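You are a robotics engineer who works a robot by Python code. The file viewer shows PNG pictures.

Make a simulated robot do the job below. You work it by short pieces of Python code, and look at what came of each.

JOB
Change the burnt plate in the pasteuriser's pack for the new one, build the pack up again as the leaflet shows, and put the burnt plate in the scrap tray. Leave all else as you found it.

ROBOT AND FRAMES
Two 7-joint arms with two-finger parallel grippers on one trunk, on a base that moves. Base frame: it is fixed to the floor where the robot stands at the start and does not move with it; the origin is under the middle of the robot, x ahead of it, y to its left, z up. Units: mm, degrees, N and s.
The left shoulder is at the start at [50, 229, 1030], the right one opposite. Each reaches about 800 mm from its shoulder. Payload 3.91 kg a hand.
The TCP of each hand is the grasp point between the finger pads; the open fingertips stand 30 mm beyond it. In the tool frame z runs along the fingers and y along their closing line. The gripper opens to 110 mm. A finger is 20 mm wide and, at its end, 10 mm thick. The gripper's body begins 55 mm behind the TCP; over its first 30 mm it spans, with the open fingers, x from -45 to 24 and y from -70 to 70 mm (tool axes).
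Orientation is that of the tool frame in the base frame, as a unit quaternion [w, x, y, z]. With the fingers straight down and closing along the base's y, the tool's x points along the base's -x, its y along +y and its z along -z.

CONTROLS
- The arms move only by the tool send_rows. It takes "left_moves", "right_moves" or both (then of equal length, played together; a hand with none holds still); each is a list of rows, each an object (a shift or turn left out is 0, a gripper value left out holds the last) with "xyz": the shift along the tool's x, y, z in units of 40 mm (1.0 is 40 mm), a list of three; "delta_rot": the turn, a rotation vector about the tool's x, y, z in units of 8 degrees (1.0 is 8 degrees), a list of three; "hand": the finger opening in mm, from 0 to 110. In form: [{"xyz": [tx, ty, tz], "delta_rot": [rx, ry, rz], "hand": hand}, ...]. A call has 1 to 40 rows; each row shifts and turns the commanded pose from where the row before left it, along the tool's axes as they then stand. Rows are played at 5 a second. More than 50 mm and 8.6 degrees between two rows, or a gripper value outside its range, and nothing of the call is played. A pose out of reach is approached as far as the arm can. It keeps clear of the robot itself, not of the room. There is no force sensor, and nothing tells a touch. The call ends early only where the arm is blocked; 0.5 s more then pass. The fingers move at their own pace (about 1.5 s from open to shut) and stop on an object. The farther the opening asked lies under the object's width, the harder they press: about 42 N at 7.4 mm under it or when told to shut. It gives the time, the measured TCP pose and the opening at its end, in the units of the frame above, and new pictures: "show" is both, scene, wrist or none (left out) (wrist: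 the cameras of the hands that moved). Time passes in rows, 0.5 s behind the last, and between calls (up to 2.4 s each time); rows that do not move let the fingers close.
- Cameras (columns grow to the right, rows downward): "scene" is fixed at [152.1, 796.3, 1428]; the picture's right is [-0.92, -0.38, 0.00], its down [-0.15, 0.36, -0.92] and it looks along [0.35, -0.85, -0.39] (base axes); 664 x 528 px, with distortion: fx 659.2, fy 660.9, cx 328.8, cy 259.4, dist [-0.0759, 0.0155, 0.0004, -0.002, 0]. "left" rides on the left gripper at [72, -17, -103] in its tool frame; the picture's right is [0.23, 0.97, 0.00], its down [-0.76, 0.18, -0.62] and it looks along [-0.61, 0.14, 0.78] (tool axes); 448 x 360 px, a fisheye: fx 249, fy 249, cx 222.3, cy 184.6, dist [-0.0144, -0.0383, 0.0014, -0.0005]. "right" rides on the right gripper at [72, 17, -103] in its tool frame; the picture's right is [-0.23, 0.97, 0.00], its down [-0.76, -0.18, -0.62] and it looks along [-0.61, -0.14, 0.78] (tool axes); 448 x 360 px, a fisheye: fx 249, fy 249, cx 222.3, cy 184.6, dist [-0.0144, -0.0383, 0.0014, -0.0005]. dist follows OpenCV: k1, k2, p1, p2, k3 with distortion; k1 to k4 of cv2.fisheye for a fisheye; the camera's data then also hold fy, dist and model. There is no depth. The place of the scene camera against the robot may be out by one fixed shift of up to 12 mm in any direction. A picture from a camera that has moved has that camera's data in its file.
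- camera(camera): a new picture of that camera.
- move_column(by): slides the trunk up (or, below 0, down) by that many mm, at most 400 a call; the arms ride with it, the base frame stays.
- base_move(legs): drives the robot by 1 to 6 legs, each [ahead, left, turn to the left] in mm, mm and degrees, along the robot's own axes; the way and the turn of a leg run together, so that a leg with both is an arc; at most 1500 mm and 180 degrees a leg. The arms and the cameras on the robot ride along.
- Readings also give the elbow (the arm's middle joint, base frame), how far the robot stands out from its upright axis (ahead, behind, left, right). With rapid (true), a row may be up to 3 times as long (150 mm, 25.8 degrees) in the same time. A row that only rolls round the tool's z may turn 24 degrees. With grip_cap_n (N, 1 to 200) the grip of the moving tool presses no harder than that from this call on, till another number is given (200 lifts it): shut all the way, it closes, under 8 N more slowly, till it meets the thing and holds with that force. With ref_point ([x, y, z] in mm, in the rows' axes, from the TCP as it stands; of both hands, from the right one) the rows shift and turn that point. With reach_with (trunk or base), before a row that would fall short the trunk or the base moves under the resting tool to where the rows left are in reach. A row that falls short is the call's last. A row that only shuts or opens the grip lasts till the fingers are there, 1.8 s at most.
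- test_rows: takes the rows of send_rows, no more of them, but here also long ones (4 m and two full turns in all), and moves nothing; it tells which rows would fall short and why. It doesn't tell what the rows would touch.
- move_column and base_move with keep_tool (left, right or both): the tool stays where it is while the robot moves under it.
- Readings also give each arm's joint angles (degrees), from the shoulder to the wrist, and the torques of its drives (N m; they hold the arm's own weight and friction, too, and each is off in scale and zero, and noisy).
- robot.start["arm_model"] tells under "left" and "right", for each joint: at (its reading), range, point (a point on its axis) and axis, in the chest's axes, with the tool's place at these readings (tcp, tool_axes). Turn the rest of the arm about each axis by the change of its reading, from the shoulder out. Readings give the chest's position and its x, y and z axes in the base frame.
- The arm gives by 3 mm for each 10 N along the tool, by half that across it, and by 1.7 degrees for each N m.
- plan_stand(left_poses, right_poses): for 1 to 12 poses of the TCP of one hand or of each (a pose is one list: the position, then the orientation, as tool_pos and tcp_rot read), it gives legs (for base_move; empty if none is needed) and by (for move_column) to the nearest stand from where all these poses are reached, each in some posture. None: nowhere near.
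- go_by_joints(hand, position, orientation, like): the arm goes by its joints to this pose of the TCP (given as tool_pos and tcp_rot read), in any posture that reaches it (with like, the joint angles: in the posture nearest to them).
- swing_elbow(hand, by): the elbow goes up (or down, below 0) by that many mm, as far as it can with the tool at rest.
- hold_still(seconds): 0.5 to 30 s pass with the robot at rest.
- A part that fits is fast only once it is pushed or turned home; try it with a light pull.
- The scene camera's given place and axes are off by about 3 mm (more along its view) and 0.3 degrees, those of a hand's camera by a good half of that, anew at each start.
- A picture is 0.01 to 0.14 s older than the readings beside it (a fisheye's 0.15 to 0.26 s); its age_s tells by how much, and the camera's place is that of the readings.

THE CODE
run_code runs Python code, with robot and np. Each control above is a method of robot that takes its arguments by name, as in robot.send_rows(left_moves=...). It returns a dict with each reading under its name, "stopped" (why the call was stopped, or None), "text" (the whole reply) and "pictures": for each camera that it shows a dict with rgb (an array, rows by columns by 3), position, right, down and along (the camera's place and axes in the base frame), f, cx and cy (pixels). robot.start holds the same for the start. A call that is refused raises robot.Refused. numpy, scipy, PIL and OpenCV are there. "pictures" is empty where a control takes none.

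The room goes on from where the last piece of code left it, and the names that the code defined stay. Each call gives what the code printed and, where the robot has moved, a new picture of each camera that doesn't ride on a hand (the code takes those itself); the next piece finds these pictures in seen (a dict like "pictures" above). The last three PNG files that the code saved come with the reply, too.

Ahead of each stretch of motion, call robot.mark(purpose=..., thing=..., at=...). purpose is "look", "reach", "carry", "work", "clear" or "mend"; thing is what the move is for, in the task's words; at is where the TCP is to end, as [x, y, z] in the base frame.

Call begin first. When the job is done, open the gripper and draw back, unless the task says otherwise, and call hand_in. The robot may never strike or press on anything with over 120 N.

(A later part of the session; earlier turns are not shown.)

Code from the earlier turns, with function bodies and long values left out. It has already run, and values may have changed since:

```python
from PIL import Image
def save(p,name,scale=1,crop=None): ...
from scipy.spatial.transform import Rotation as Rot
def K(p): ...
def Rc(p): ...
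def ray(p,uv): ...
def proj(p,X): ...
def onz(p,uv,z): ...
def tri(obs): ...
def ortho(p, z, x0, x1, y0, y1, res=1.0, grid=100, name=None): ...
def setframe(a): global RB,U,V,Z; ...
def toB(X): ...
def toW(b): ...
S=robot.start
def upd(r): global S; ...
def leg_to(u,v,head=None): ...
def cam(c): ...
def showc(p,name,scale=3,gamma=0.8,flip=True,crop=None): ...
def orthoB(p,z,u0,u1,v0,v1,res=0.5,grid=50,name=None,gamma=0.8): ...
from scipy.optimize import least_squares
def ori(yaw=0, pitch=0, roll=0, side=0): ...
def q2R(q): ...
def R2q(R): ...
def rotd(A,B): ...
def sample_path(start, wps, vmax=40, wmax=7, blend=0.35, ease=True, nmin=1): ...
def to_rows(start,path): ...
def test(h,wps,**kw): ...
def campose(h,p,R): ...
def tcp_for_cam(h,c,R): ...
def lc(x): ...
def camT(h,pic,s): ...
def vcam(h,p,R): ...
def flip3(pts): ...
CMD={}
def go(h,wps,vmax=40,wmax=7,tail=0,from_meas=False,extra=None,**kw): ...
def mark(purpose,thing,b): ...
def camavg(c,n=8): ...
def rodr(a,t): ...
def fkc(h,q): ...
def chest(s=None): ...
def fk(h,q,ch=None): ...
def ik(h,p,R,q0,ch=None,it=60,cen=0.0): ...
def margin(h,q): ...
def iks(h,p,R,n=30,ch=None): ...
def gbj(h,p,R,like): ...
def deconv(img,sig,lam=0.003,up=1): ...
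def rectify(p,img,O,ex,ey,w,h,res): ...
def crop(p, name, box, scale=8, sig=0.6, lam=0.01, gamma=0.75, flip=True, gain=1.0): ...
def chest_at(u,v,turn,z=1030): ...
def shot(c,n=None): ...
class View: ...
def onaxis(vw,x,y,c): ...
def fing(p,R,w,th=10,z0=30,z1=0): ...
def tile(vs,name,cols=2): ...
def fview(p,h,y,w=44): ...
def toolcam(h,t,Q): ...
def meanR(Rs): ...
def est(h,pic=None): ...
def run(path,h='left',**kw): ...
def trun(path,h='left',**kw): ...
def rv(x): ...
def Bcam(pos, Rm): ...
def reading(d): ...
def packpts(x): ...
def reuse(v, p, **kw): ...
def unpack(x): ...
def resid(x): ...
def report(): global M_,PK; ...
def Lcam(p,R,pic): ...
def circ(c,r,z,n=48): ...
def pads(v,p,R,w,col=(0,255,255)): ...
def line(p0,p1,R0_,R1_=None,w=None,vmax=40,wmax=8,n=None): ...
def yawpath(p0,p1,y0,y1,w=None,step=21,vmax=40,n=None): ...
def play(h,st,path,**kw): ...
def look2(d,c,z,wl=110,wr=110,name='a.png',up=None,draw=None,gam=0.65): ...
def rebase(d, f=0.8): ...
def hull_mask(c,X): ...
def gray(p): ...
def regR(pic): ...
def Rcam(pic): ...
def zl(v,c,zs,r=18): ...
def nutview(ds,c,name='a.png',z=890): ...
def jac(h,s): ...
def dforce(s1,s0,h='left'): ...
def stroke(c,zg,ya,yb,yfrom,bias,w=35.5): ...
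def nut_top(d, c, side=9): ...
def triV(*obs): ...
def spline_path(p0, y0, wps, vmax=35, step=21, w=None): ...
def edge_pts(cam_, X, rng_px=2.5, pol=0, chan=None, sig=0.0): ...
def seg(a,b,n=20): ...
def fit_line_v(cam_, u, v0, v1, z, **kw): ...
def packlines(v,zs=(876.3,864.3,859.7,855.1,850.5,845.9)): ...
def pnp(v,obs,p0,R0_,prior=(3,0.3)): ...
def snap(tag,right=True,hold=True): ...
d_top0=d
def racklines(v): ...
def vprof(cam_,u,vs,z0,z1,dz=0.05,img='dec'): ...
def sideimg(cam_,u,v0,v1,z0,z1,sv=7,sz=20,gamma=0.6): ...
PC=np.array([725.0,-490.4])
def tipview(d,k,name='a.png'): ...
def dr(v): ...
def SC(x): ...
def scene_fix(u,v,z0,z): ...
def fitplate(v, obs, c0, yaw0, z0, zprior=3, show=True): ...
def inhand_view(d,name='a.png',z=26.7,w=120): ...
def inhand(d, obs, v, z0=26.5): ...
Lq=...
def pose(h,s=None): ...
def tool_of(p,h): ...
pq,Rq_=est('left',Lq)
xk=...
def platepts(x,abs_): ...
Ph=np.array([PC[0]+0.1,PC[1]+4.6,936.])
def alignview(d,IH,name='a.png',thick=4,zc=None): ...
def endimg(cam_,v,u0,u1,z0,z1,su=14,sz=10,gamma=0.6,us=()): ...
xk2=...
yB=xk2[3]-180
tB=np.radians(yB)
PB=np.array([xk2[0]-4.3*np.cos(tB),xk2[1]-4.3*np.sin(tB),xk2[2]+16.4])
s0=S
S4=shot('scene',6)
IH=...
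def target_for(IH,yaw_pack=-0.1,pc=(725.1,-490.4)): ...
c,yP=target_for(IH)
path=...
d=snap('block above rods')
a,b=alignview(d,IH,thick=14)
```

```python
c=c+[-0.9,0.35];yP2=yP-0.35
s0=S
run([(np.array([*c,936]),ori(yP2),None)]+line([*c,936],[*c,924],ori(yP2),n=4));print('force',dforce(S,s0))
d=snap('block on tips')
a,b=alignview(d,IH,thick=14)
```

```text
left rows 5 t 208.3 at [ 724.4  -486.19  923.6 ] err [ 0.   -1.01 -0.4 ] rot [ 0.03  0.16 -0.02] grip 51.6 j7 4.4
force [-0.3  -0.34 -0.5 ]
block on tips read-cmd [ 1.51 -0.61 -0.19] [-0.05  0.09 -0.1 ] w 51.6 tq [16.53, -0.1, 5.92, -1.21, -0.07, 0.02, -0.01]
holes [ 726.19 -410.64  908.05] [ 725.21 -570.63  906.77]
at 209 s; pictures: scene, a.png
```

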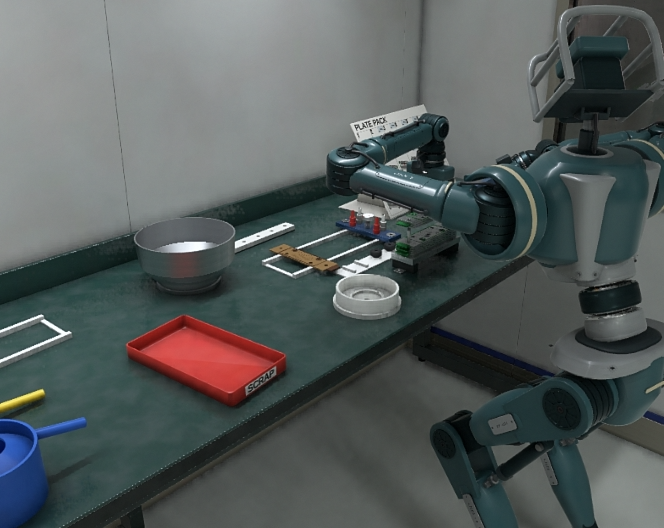

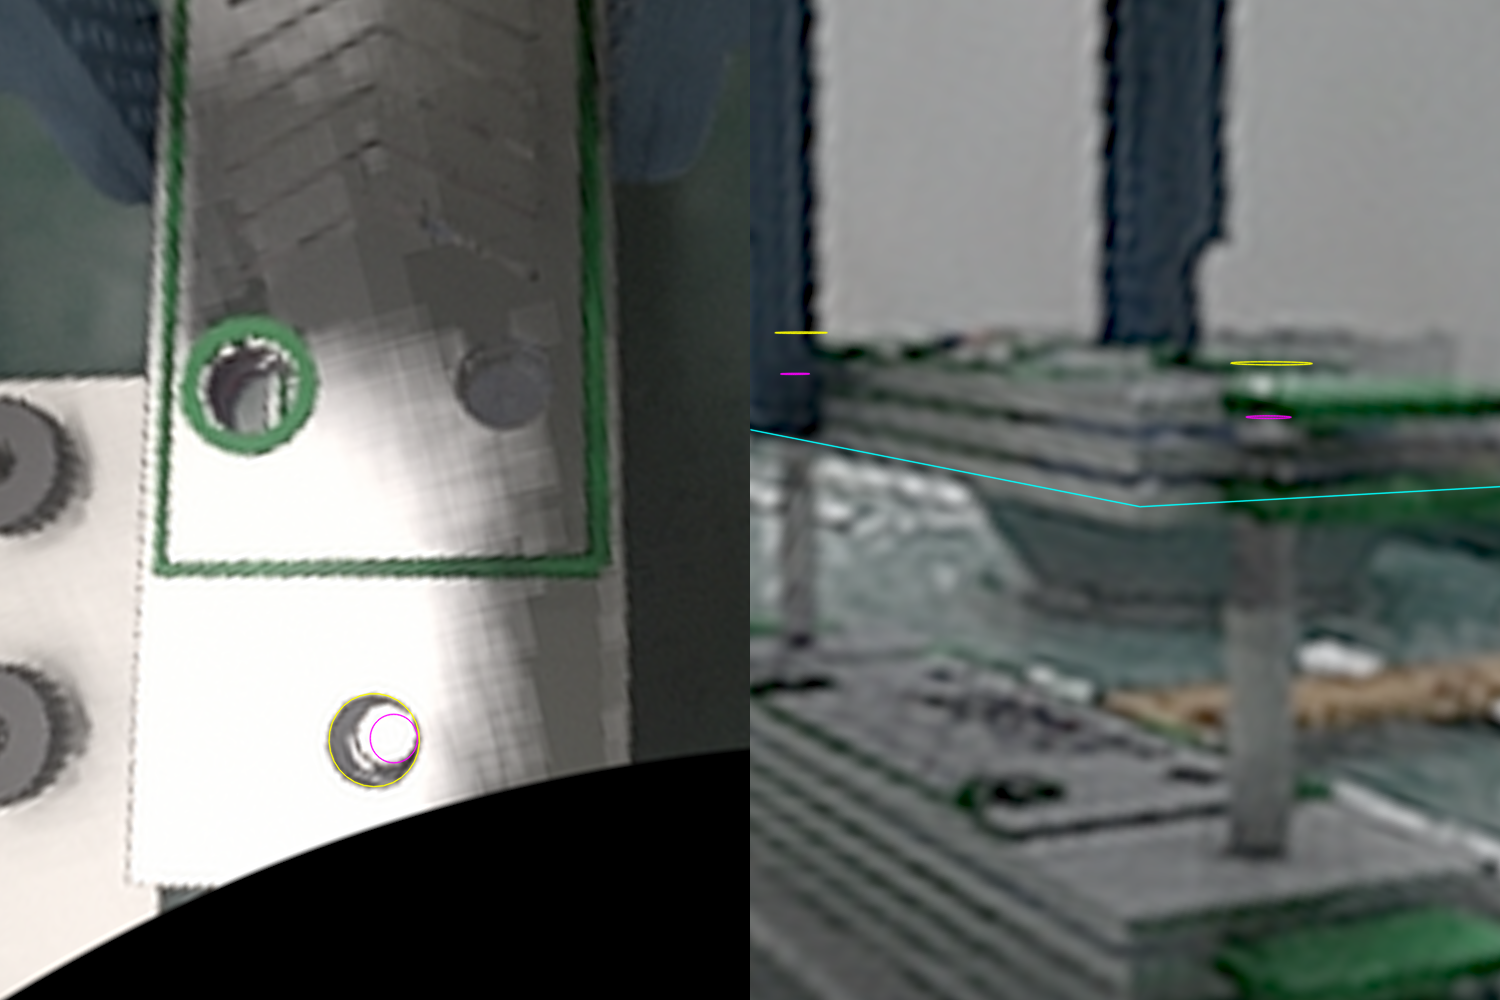

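```python
c=c+[-0.6,0.1];s0=S
run(spline_path(CMD['left'][0],yP2,[([*c,910],yP2,6)]));print('force',dforce(S,s0))
if not S['stopped'] and pose('left')[0][2]<912.5:
    Pd=np.array([*c,880.0])
    run(spline_path(CMD['left'][0],yP2,[([*c,887],yP2,13),(Pd,yP2,5)]));print('force',dforce(S,s0))
d=snap('block down');d_blkdown=d
a=View(d['Lc'],[PC[0],-455,865],110,up=(0,-1,0),size=(750,900))
b=View(d['Rc'],[PC[0]-10,-520,860],130,size=(750,900),gamma=0.6)
tile([a,b],'a.png')
Image.fromarray(np.vstack([sideimg(x['Rc'],699,-390,-600,835,872,sz=16) for x in (d,)])).save('b.png')
```

```text
left rows 4 t 209.9 at [ 723.2  -485.25  908.  ] err [-0.6  -0.17 -2.  ] rot [ 0.09  0.07 -0.02] grip 51.6 j7 4.7
force [ 0.31 -0.11 -1.97]
left rows 5 t 211.1 at [ 725.26 -485.33  881.4 ] err [ 1.46 -0.26  1.4 ] rot [-0.22 -0.29 -0.09] grip 51.6 j7 4.8
force [-2.    2.34 -7.87]
block down read-cmd [1.57 0.13 1.52] [-0.27 -0.24 -0.12] w 51.6 tq [13.53, -0.29, 3.59, -0.58, 0.17, -0.14, 0.02]
at 212 s; pictures: scene, a.png, b.png
```

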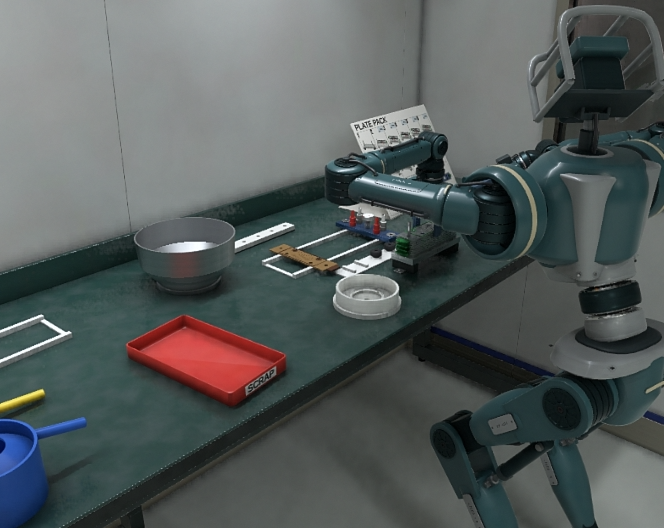

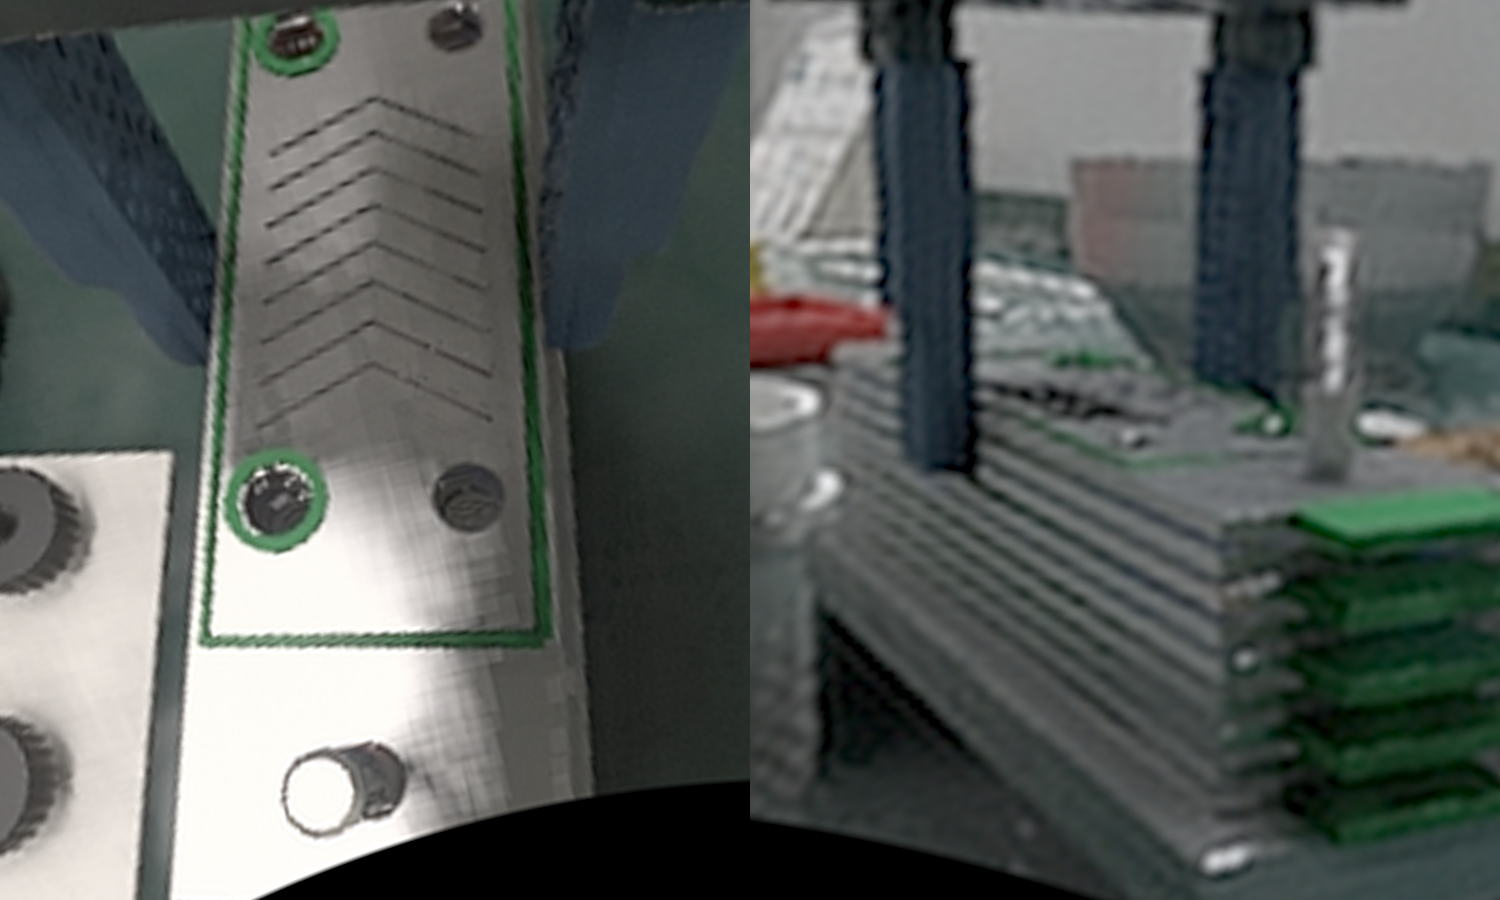

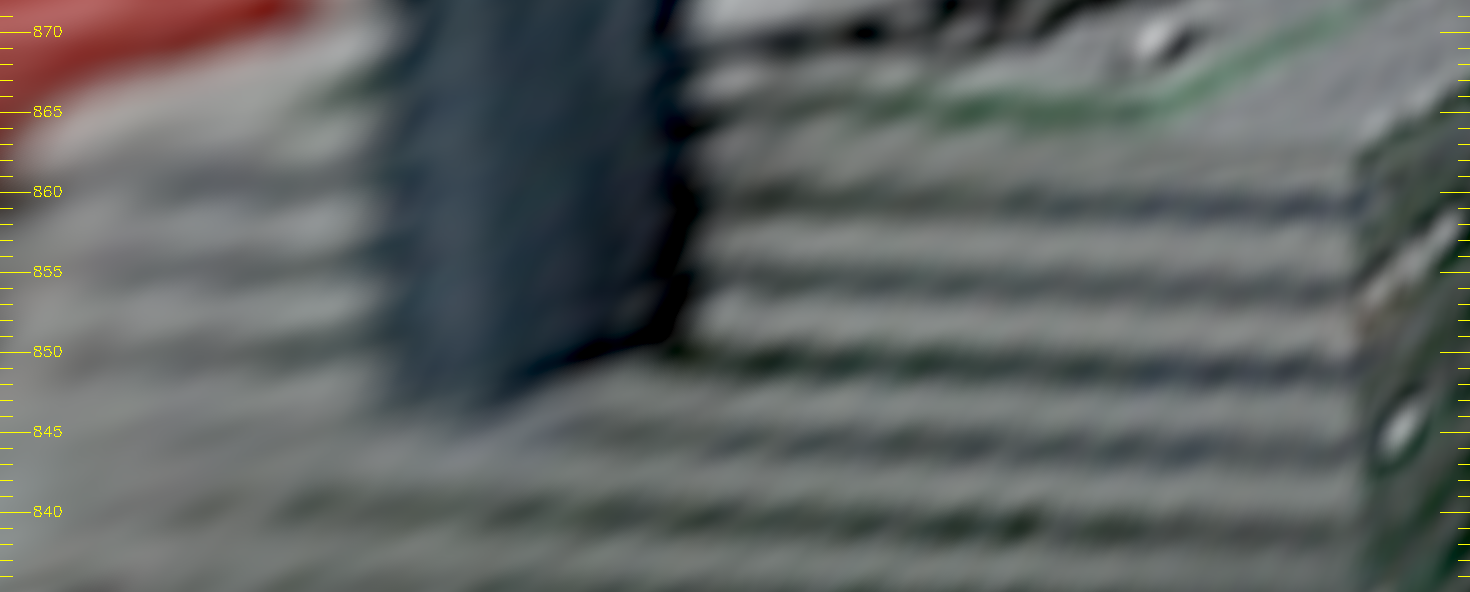

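```python
mark('clear','three good plates',[*c,940])
Pd2=Pd+[0,0,1.3]
run([(Pd2,ori(yP2),64)])
PT=np.array([932.5,-511.8,823.0])
mark('reach','top plate',PT)
path=spline_path(Pd2,yP2,[([*c,905],yP2,20),([*c,942],-88),([880,-505,935],-20),([*PT[:2],890],0),([*PT[:2],858],0,20)],step=8.2,vmax=40)
print(len(path),trun(path))
run(path)
d=snap('above top plate 2');d_t2=d
a=View(d['Lc'],[900,-512,805],120,up=(1,0,0),size=(750,1100));pads(a,*d['rd'],d['w'])
b=View(d['Rc'],[PC[0]-10,-520,860],130,size=(750,1100),gamma=0.6)
tile([a,b],'a.png')
```

```text
left rows 1 t 212.4 at [ 724.72 -485.32  880.2 ] err [ 0.92 -0.25 -1.1 ] rot [ 0.06  0.32 -0.02] grip 64.4 j7 4.7
16 every row is in reach
left rows 16 t 215.9 at [ 932.66 -510.84  855.7 ] err [ 0.16  0.96 -2.3 ] rot [ 0.09 -0.13 -0.12] grip 64.4 j7 53.9
above top plate 2 read-cmd [-0.04  1.72 -0.84] [ 0.05 -0.15 -0.15] w 64.4 tq [21.31, 0.18, 4.45, -0.57, -0.04, 0.01, 0.02]
at 216 s; pictures: scene, a.png
```

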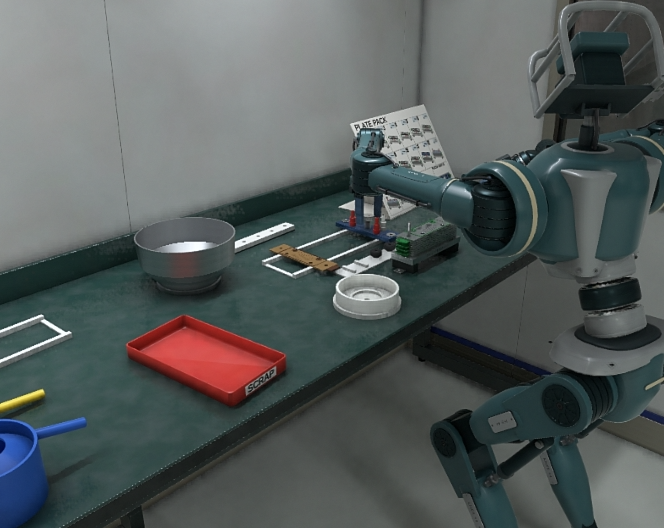

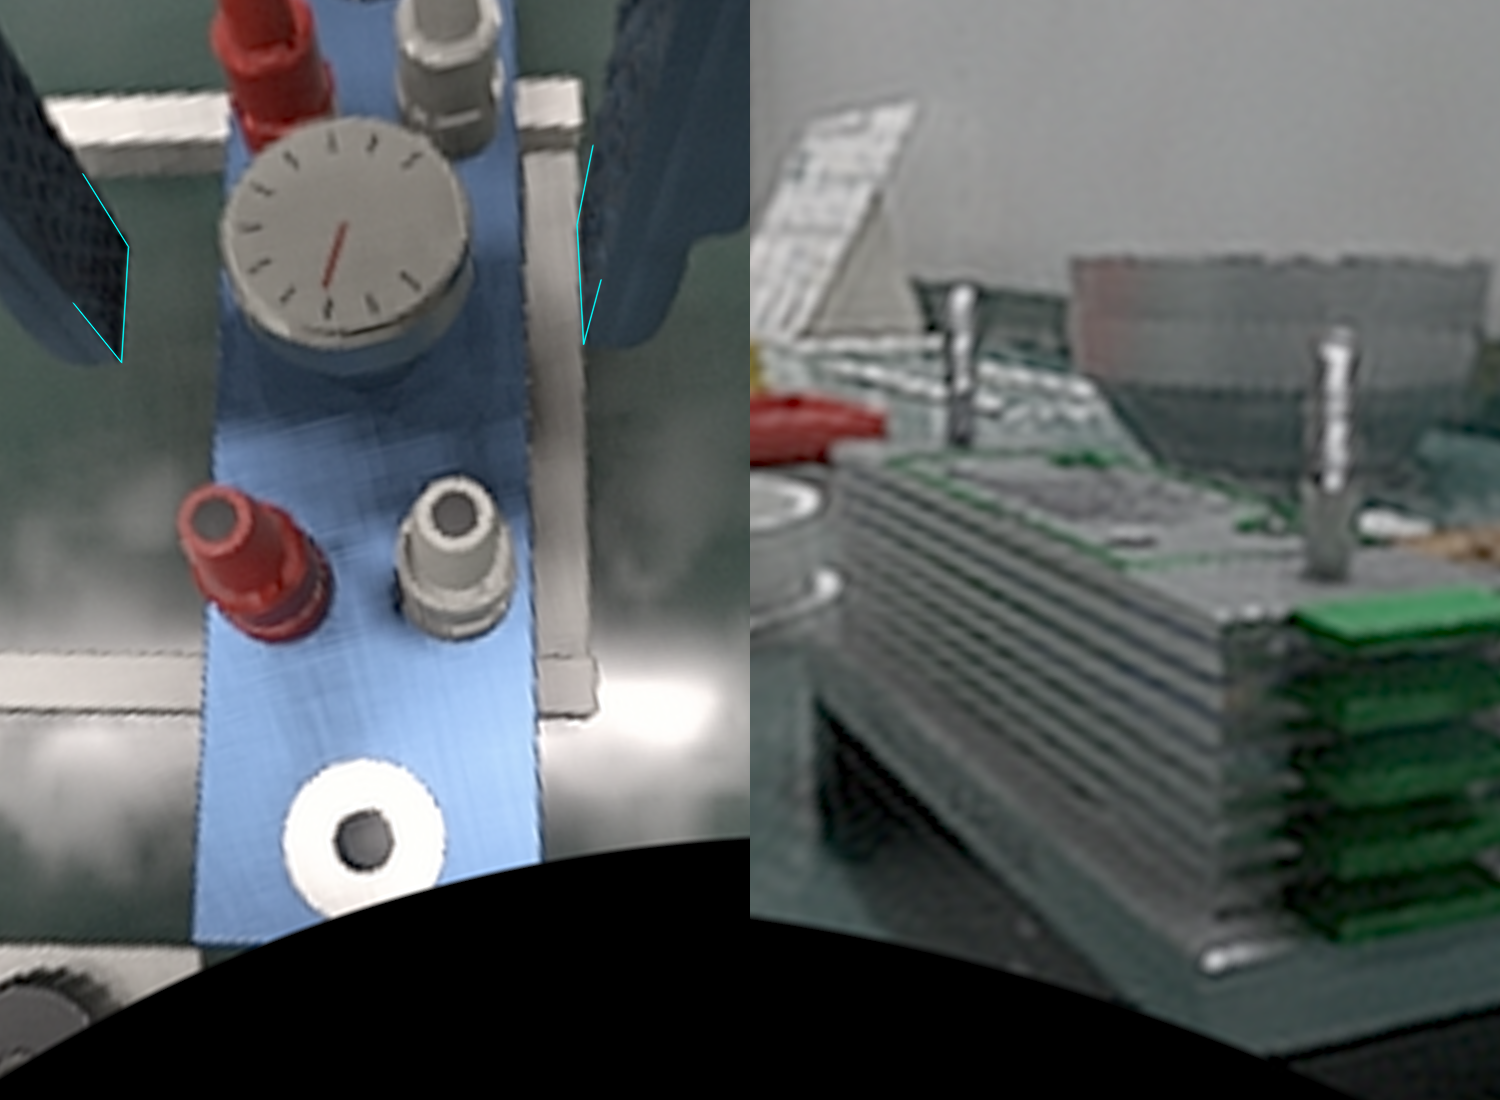

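```python
def fit_edges(cam_,x0,a_rng=(-20,70),hw=26,rng_px=3.5):
    # long edges of a plate lying at height x0[2]; returns across-offset, yaw, half width
    t=np.radians(x0[3]);ea=np.array([np.cos(t),np.sin(t),0]);eb=np.array([-np.sin(t),np.cos(t),0]);O=np.array(x0[:3]);P_=[]
    for s in (1,-1):
        q,st=edge_pts(cam_,seg(O+a_rng[0]*ea+s*hw*eb,O+a_rng[1]*ea+s*hw*eb,40),rng_px=rng_px,chan='log');B=toB(onz(cam_,q,x0[2]))-O
        P_.append(np.c_[B@ea,B@eb,np.full(len(B),s)])
    P_=np.vstack(P_)
    f=least_squares(lambda x:P_[:,1]-x[0]-x[1]*P_[:,0]-P_[:,2]*x[2],[0,0,hw],loss='cauchy',f_scale=0.2)
    print('edges: off',round(f.x[0],2),'dyaw',round(np.degrees(f.x[1]),2),'hw',round(f.x[2],2),'mad',np.median(np.abs(f.fun[:40])).round(2),np.median(np.abs(f.fun[40:])).round(2))
    return O+f.x[0]*eb,x0[3]+np.degrees(f.x[1])
O,yw=fit_edges(d['Lc'],[935.5,-511.5,804,180],(10,90));print(O,yw)
print('washer hole',a.z(364,839,806),'corner',a.z(194,941,804),'noz',a.z(213,521,848.4),a.z(455,514,848.4),'gauge',a.z(345,227,840.8))
v1=View(d['Lc'],[1000,-512,815],90,up=(1,0,0),size=(750,700))
v2=View(d['Rc'],[1005,-512,810],110,size=(750,700),gamma=0.6)
tile([v1,v2],'a.png')
v3=View(Lcam(pq,Rq_,Lq),[1000,-512,815],120,up=(0,-1,0),size=(750,700))
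v4=View(d_blkdown['Rc'],[1005,-512,810],110,size=(750,700),gamma=0.6)
tile([v3,v4],'b.png')
```

```text
edges: off -0.74 dyaw -0.21 hw 25.72 mad 0.21 0.32
[ 935.5  -510.76  804.  ] 179.79434242442844
washer hole [ 855.59 -510.44  806.  ] corner [ 840.73 -484.77  804.  ] noz [ 893.5  -496.63  848.4 ] [ 893.68 -524.98  848.4 ] gauge [ 935.86 -511.06  840.8 ]
at 216 s; pictures: a.png, b.png
```

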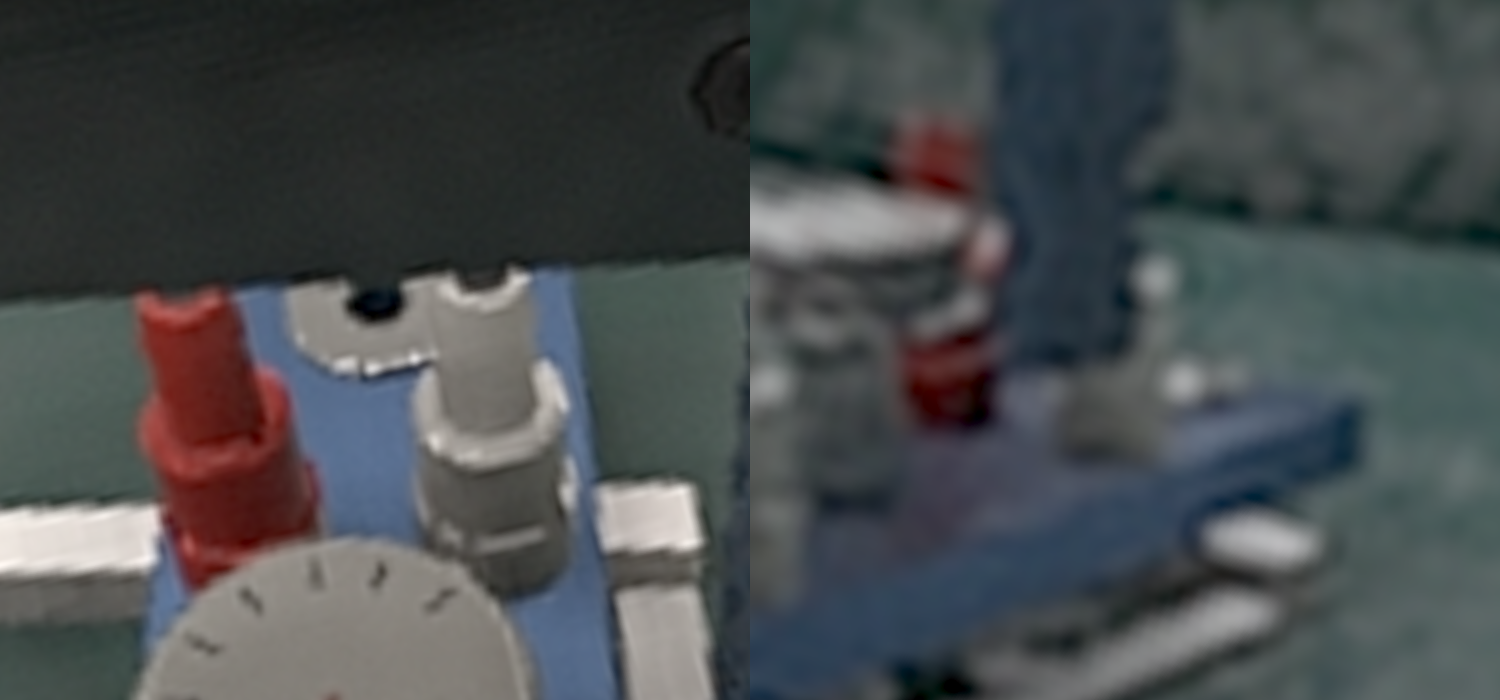

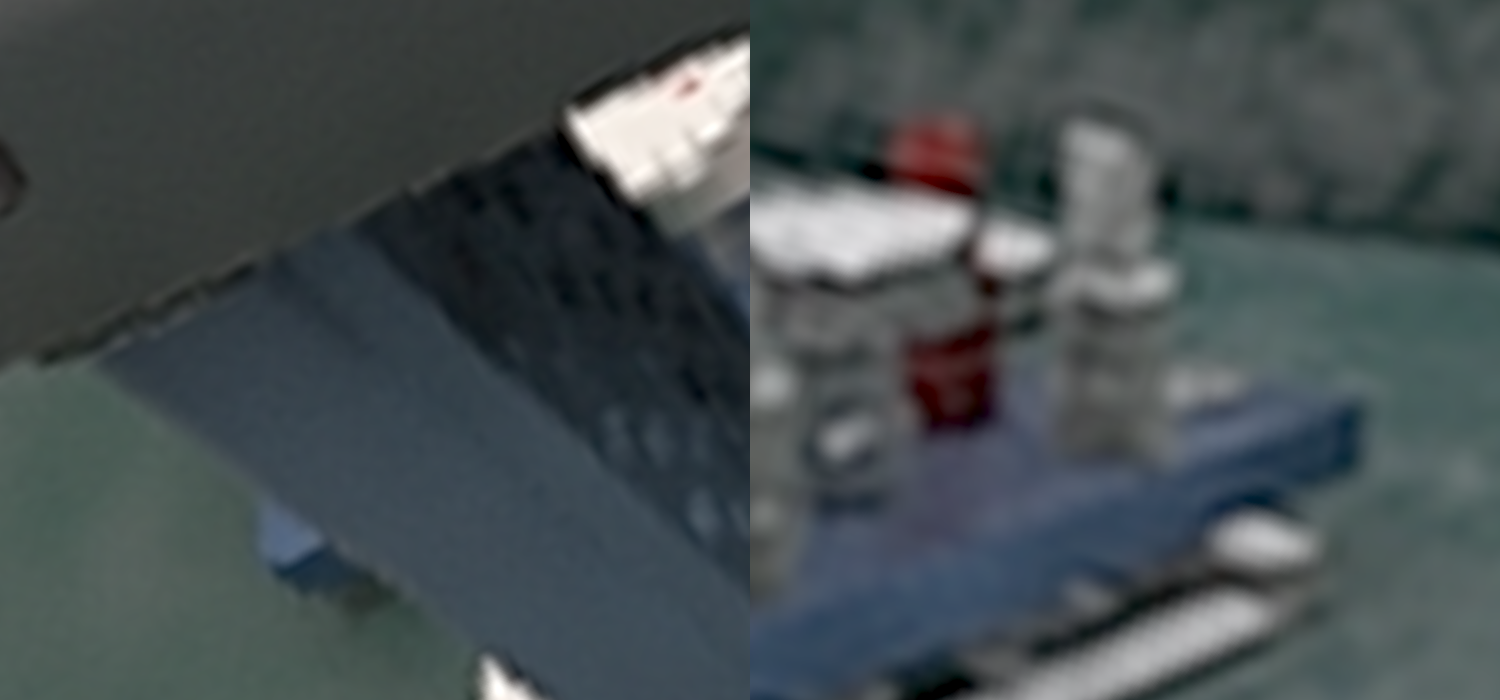

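```python
print('far washer',v1.z(374,298,806))
rebase(d,0.9)
yT=-0.2;PT=np.array([932.9,-510.85,823.3])
run(line(CMD['left'][0],PT,CMD['left'][1],ori(yT),vmax=14)+[(PT,ori(yT),None),(PT,ori(yT),0)])
mark('carry','top plate',[725,-487.4,896])
run(line(PT,PT+[0,0,25],ori(yT),n=4))
d=snap('top lifted',right=False)
a=inhand_view(d,z=19.3)
```

```text
far washer [1017.96 -511.04  806.  ]
left rows 6 t 218.6 at [ 933.83 -511.69  823.4 ] err [ 0.93 -0.84  0.1 ] rot [-0.18  0.27  0.02] grip 51.4 j7 52.9
left rows 4 t 219.9 at [ 934.12 -512.75  848.1 ] err [ 1.22 -1.9  -0.2 ] rot [-0.18  0.27  0.02] grip 51.4 j7 53.0
top lifted read-cmd [ 1.55 -1.51 -1.02] [-0.22  0.22 -0.05] w 51.4 tq [22.81, 0.05, 5.18, -0.46, -0.06, 0.02, -0.06]
at 220 s; pictures: scene, a.png
```

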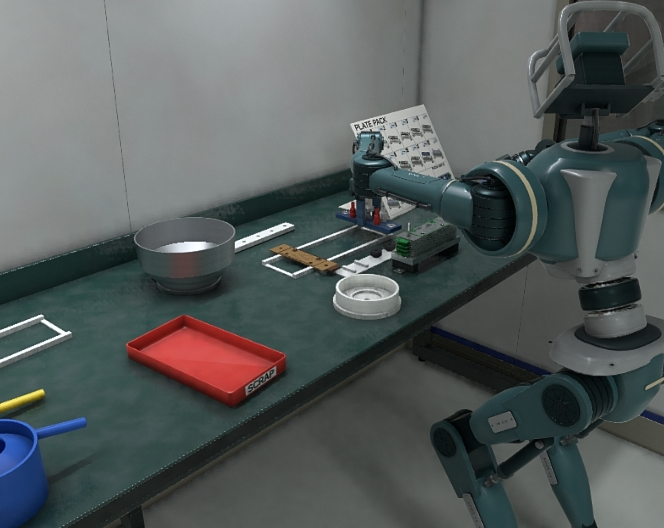

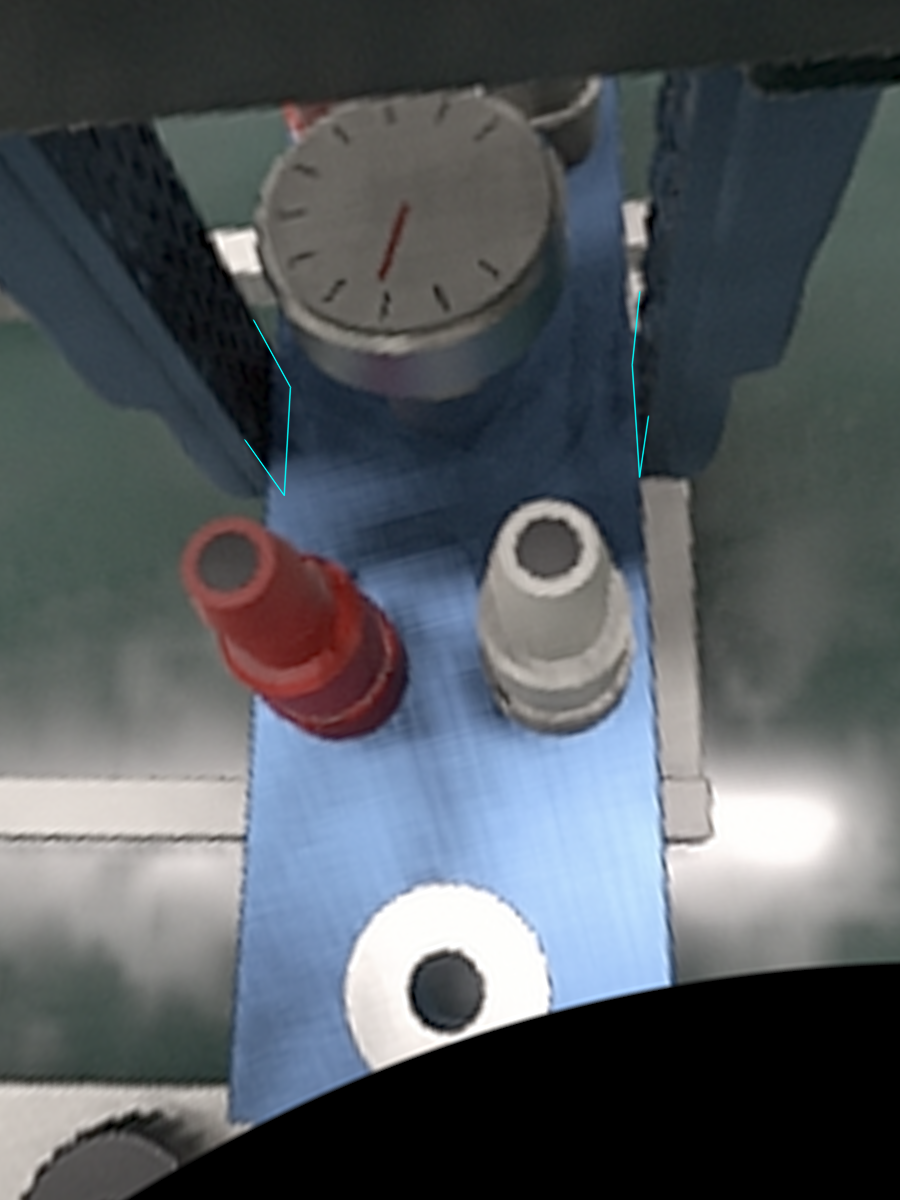

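```python
IH=inhand(d,[((42.5,-14,-44.4),(227,562)),((42.5,14,-44.4),(548,548)),((0,0,-36.8),(407,207)),((80,0,-2),(447,991)),((95,-26,0),(231,1120))],a,z0=19.3)
p,R=d['rd'];O=p+R@IH[0];print(O);O2,yw=fit_edges(d['Lc'],[*O,180+np.degrees(np.arctan2(-R[1,0],-R[0,0]))],(25,90));print(R.T@(O2-p),yw-180-np.degrees(np.arctan2(-R[1,0],-R[0,0])))
c,yP=target_for(IH,-0.15,(724.8,-490.3));print(c,yP)
path=spline_path(CMD['left'][0],yT,[([*PT[:2],880],yT,22),([915,-508,925],-8,28),([765,-492,957],-78,28),([*c,955],yP,22),([*c,938],yP,9)],step=7.5)
print(len(path),trun(path))
run(path)
d=snap('top above rods');d_t3=d
a,b=alignview(d,IH,thick=12)
Image.fromarray(endimg(d['Rc'],-585.8,675,775,840,935,us=(699,751))).save('b.png')
```

```text
inhand [-2.16  0.1  18.71 -0.13  0.07] res [-0.19 -0.27 -0.22 -0.08  0.26  0.   -0.42  0.71  0.84 -0.27]
[ 936.53 -512.19  828.56]
edges: off -0.14 dyaw -0.0 hw 25.7 mad 0.15 0.36
[-2.16  0.24 18.71] -0.000937920928971131
[ 724.71 -488.14] -90.27949267075937
18 every row is in reach
left rows 18 t 224.3 at [ 725.52 -488.33  938.7 ] err [ 0.81 -0.19  0.7 ] rot [ 0.12  0.22 -0.06] grip 51.4 j7 4.5
top above rods read-cmd [ 1.95 -0.82  0.08] [ 0.13  0.19 -0.16] w 51.4 tq [17.21, -0.13, 6.38, -1.11, -0.05, 0.07, -0.04]
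holes [ 726.7  -411.06  919.73] [ 726.72 -571.06  918.99]
at 225 s; pictures: scene, a.png, b.png
```

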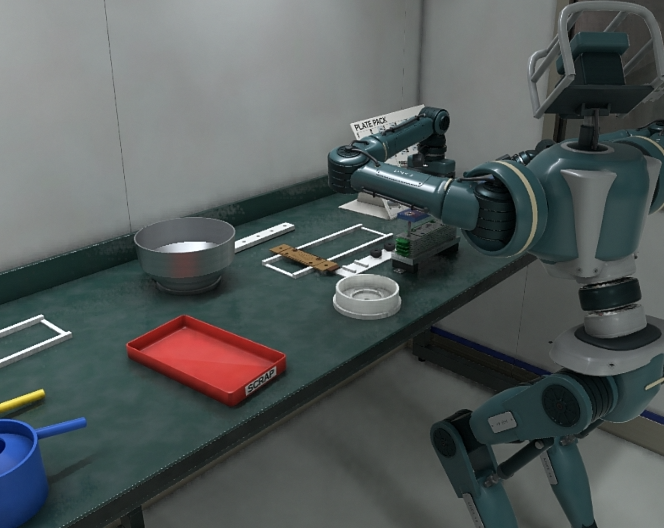

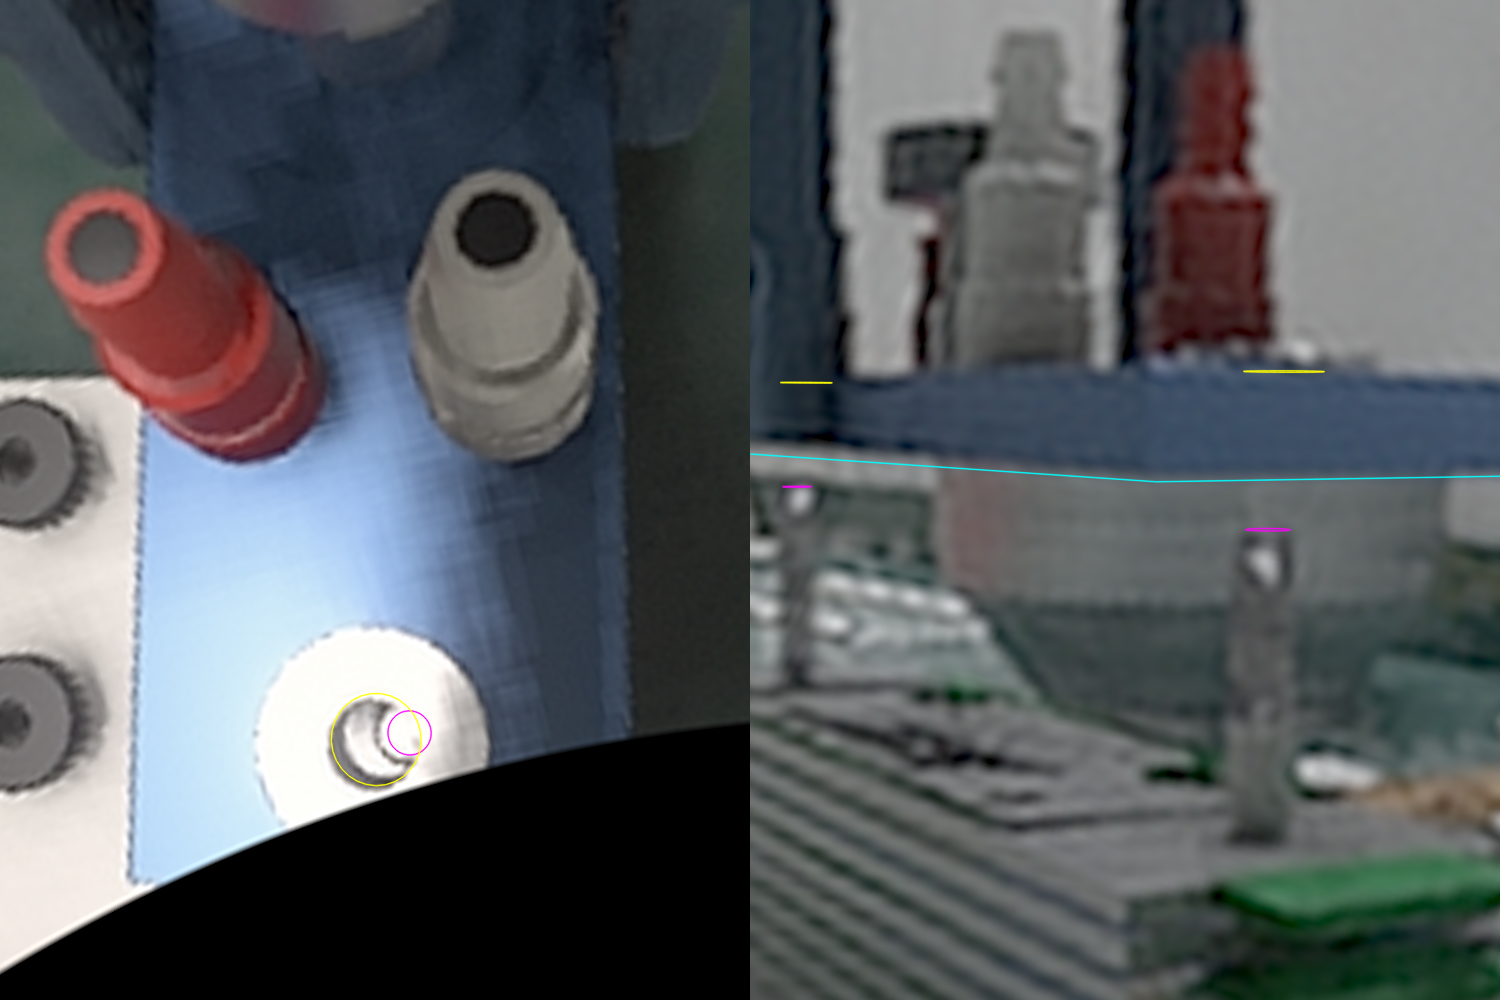

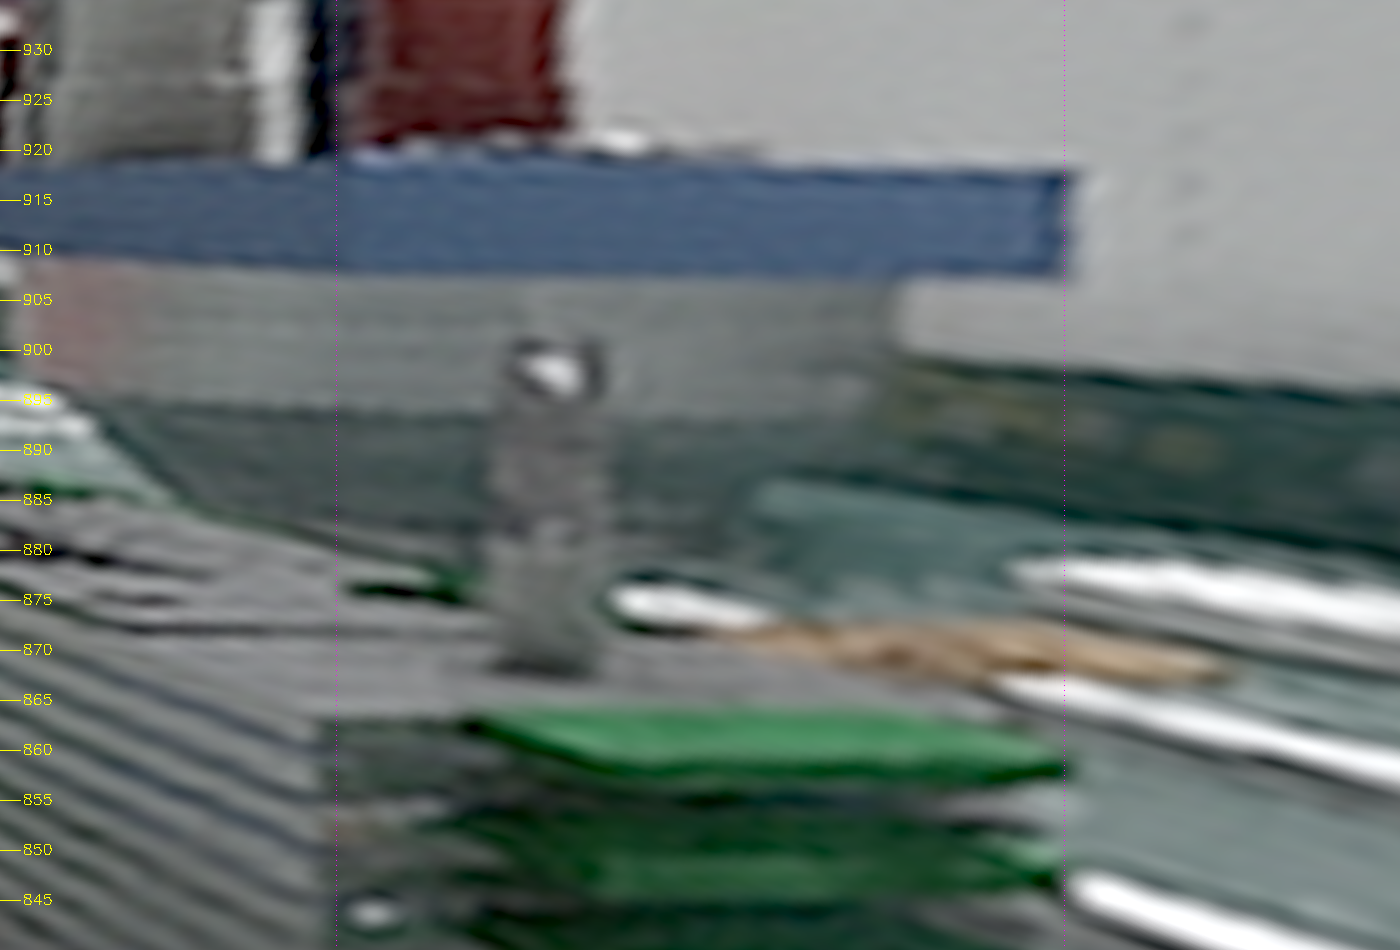

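```python
c=c+[-1.1,0.6];s0=S
run([(np.array([*c,938]),ori(yP),None)]+line([*c,938],[*c,926],ori(yP),n=4));print('force',dforce(S,s0))
if not S['stopped'] and pose('left')[0][2]<928.3:
    run(line([*c,926],[*c,911],ori(yP),n=5));print('force',dforce(S,s0))
d=snap('top on tips')
a,b=alignview(d,IH,thick=12,zc=890)
```

```text
left rows 5 t 226.0 at [ 724.07 -489.3   926.6 ] err [ 0.45 -1.76  0.6 ] rot [ 0.12  0.22 -0.16] grip 51.4 j7 4.7
force [-0.28  1.69 -0.58]
left rows 5 t 227.2 at [ 724.41 -489.06  909.8 ] err [ 0.79 -1.53 -1.2 ] rot [ 0.12  0.22 -0.06] grip 51.4 j7 4.9
force [-0.61  1.93 -0.6 ]
top on tips read-cmd [ 1.59 -1.61  0.21] [ 0.12  0.25 -0.13] w 51.4 tq [17.04, 0.16, 6.39, -0.53, -0.06, 0.03, -0.03]
holes [ 725.29 -411.23  892.94] [ 725.23 -571.23  892.05]
at 228 s; pictures: scene, a.png
```

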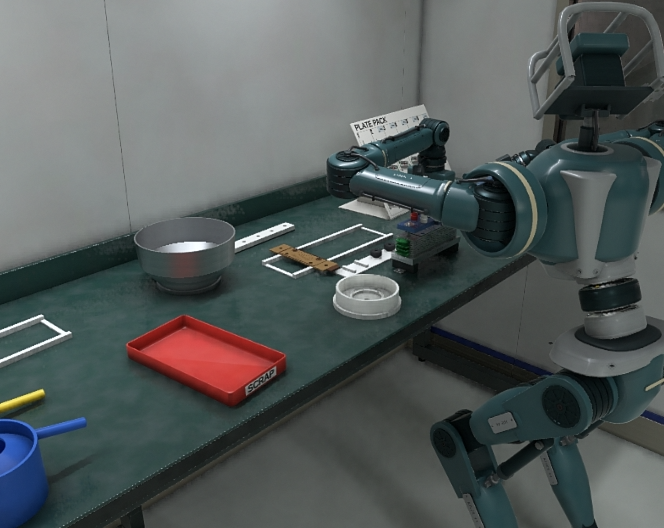

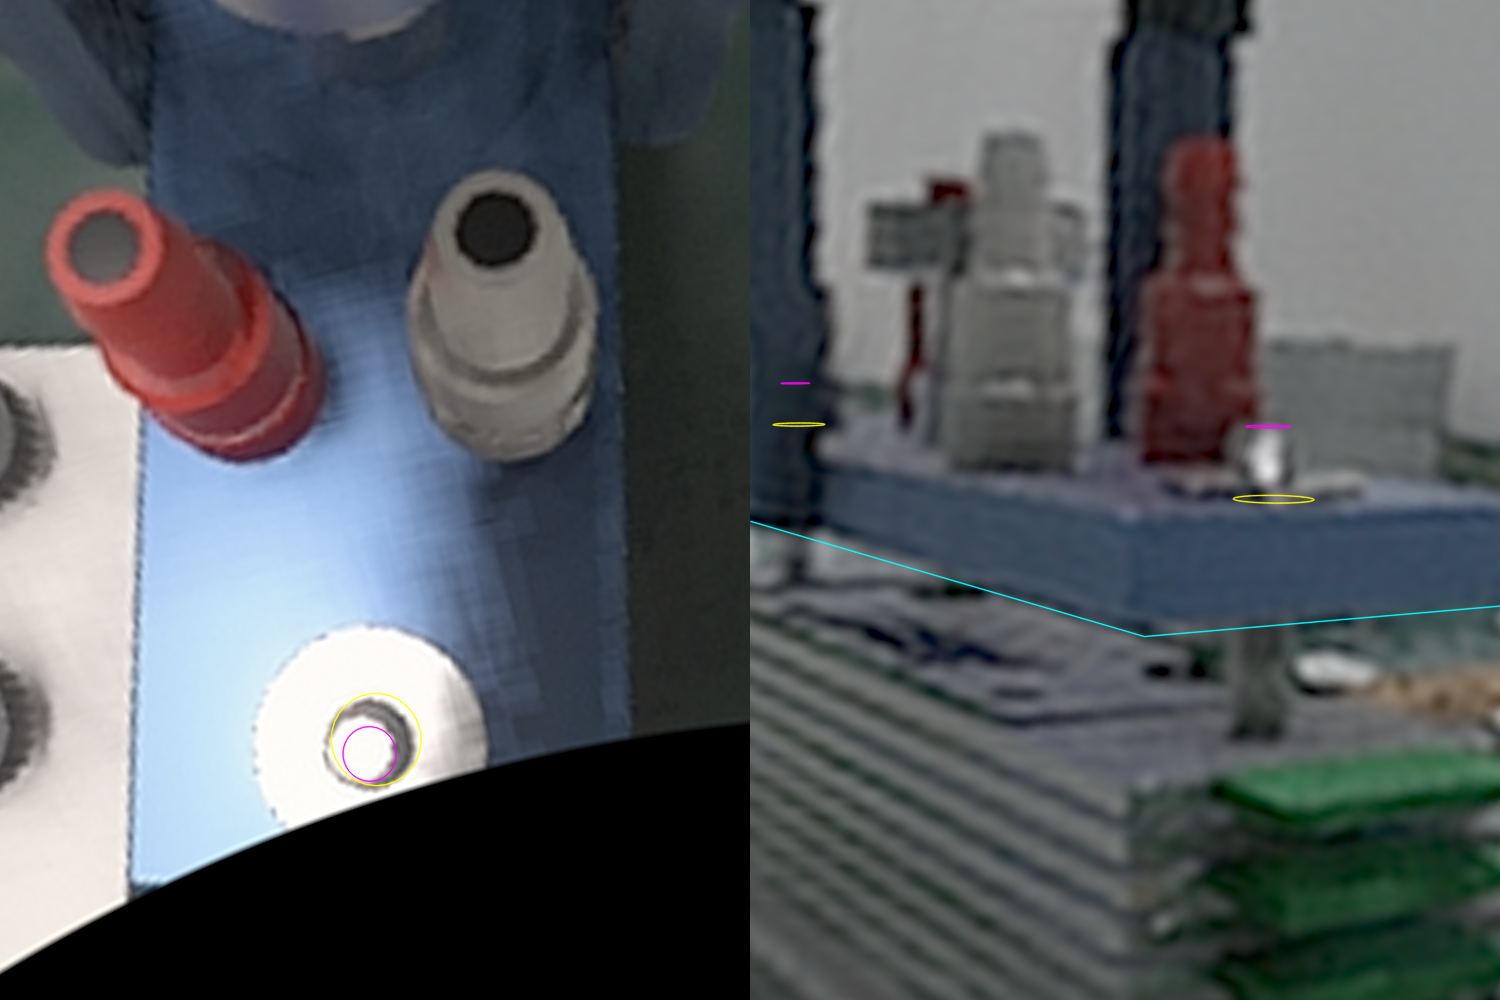

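```python
s0=S;c=c+[0.1,0.2]
Pd=np.array([*c,894.6])
run(line(CMD['left'][0],Pd,ori(yP),n=4));print('force',dforce(S,s0))
d=snap('top down');d_topdown=d
a=View(d['Lc'],[PC[0],-470,875],110,up=(0,-1,0),size=(750,950))
b=View(d['Rc'],[PC[0]-10,-520,875],135,size=(750,950),gamma=0.6);packlines(b,(876.5,864.7))
tile([a,b],'a.png')
Image.fromarray(np.vstack([sideimg(x['Rc'],699,-390,-600,848,882,sz=16) for x in (d,d_top0)])).save('b.png')
```

```text
left rows 4 t 228.8 at [ 723.73 -488.68  896.3 ] err [ 0.02 -1.34  1.7 ] rot [ 0.03  0.16 -0.06] grip 51.4 j7 4.9
force [ 0.98 -2.04 -6.16]
top down read-cmd [ 0.73 -1.26  1.64] [ 0.    0.17 -0.17] w 51.4 tq [15.65, 0.54, 5.26, -1.03, -0.01, 0.06, 0.02]
at 229 s; pictures: scene, a.png, b.png
```

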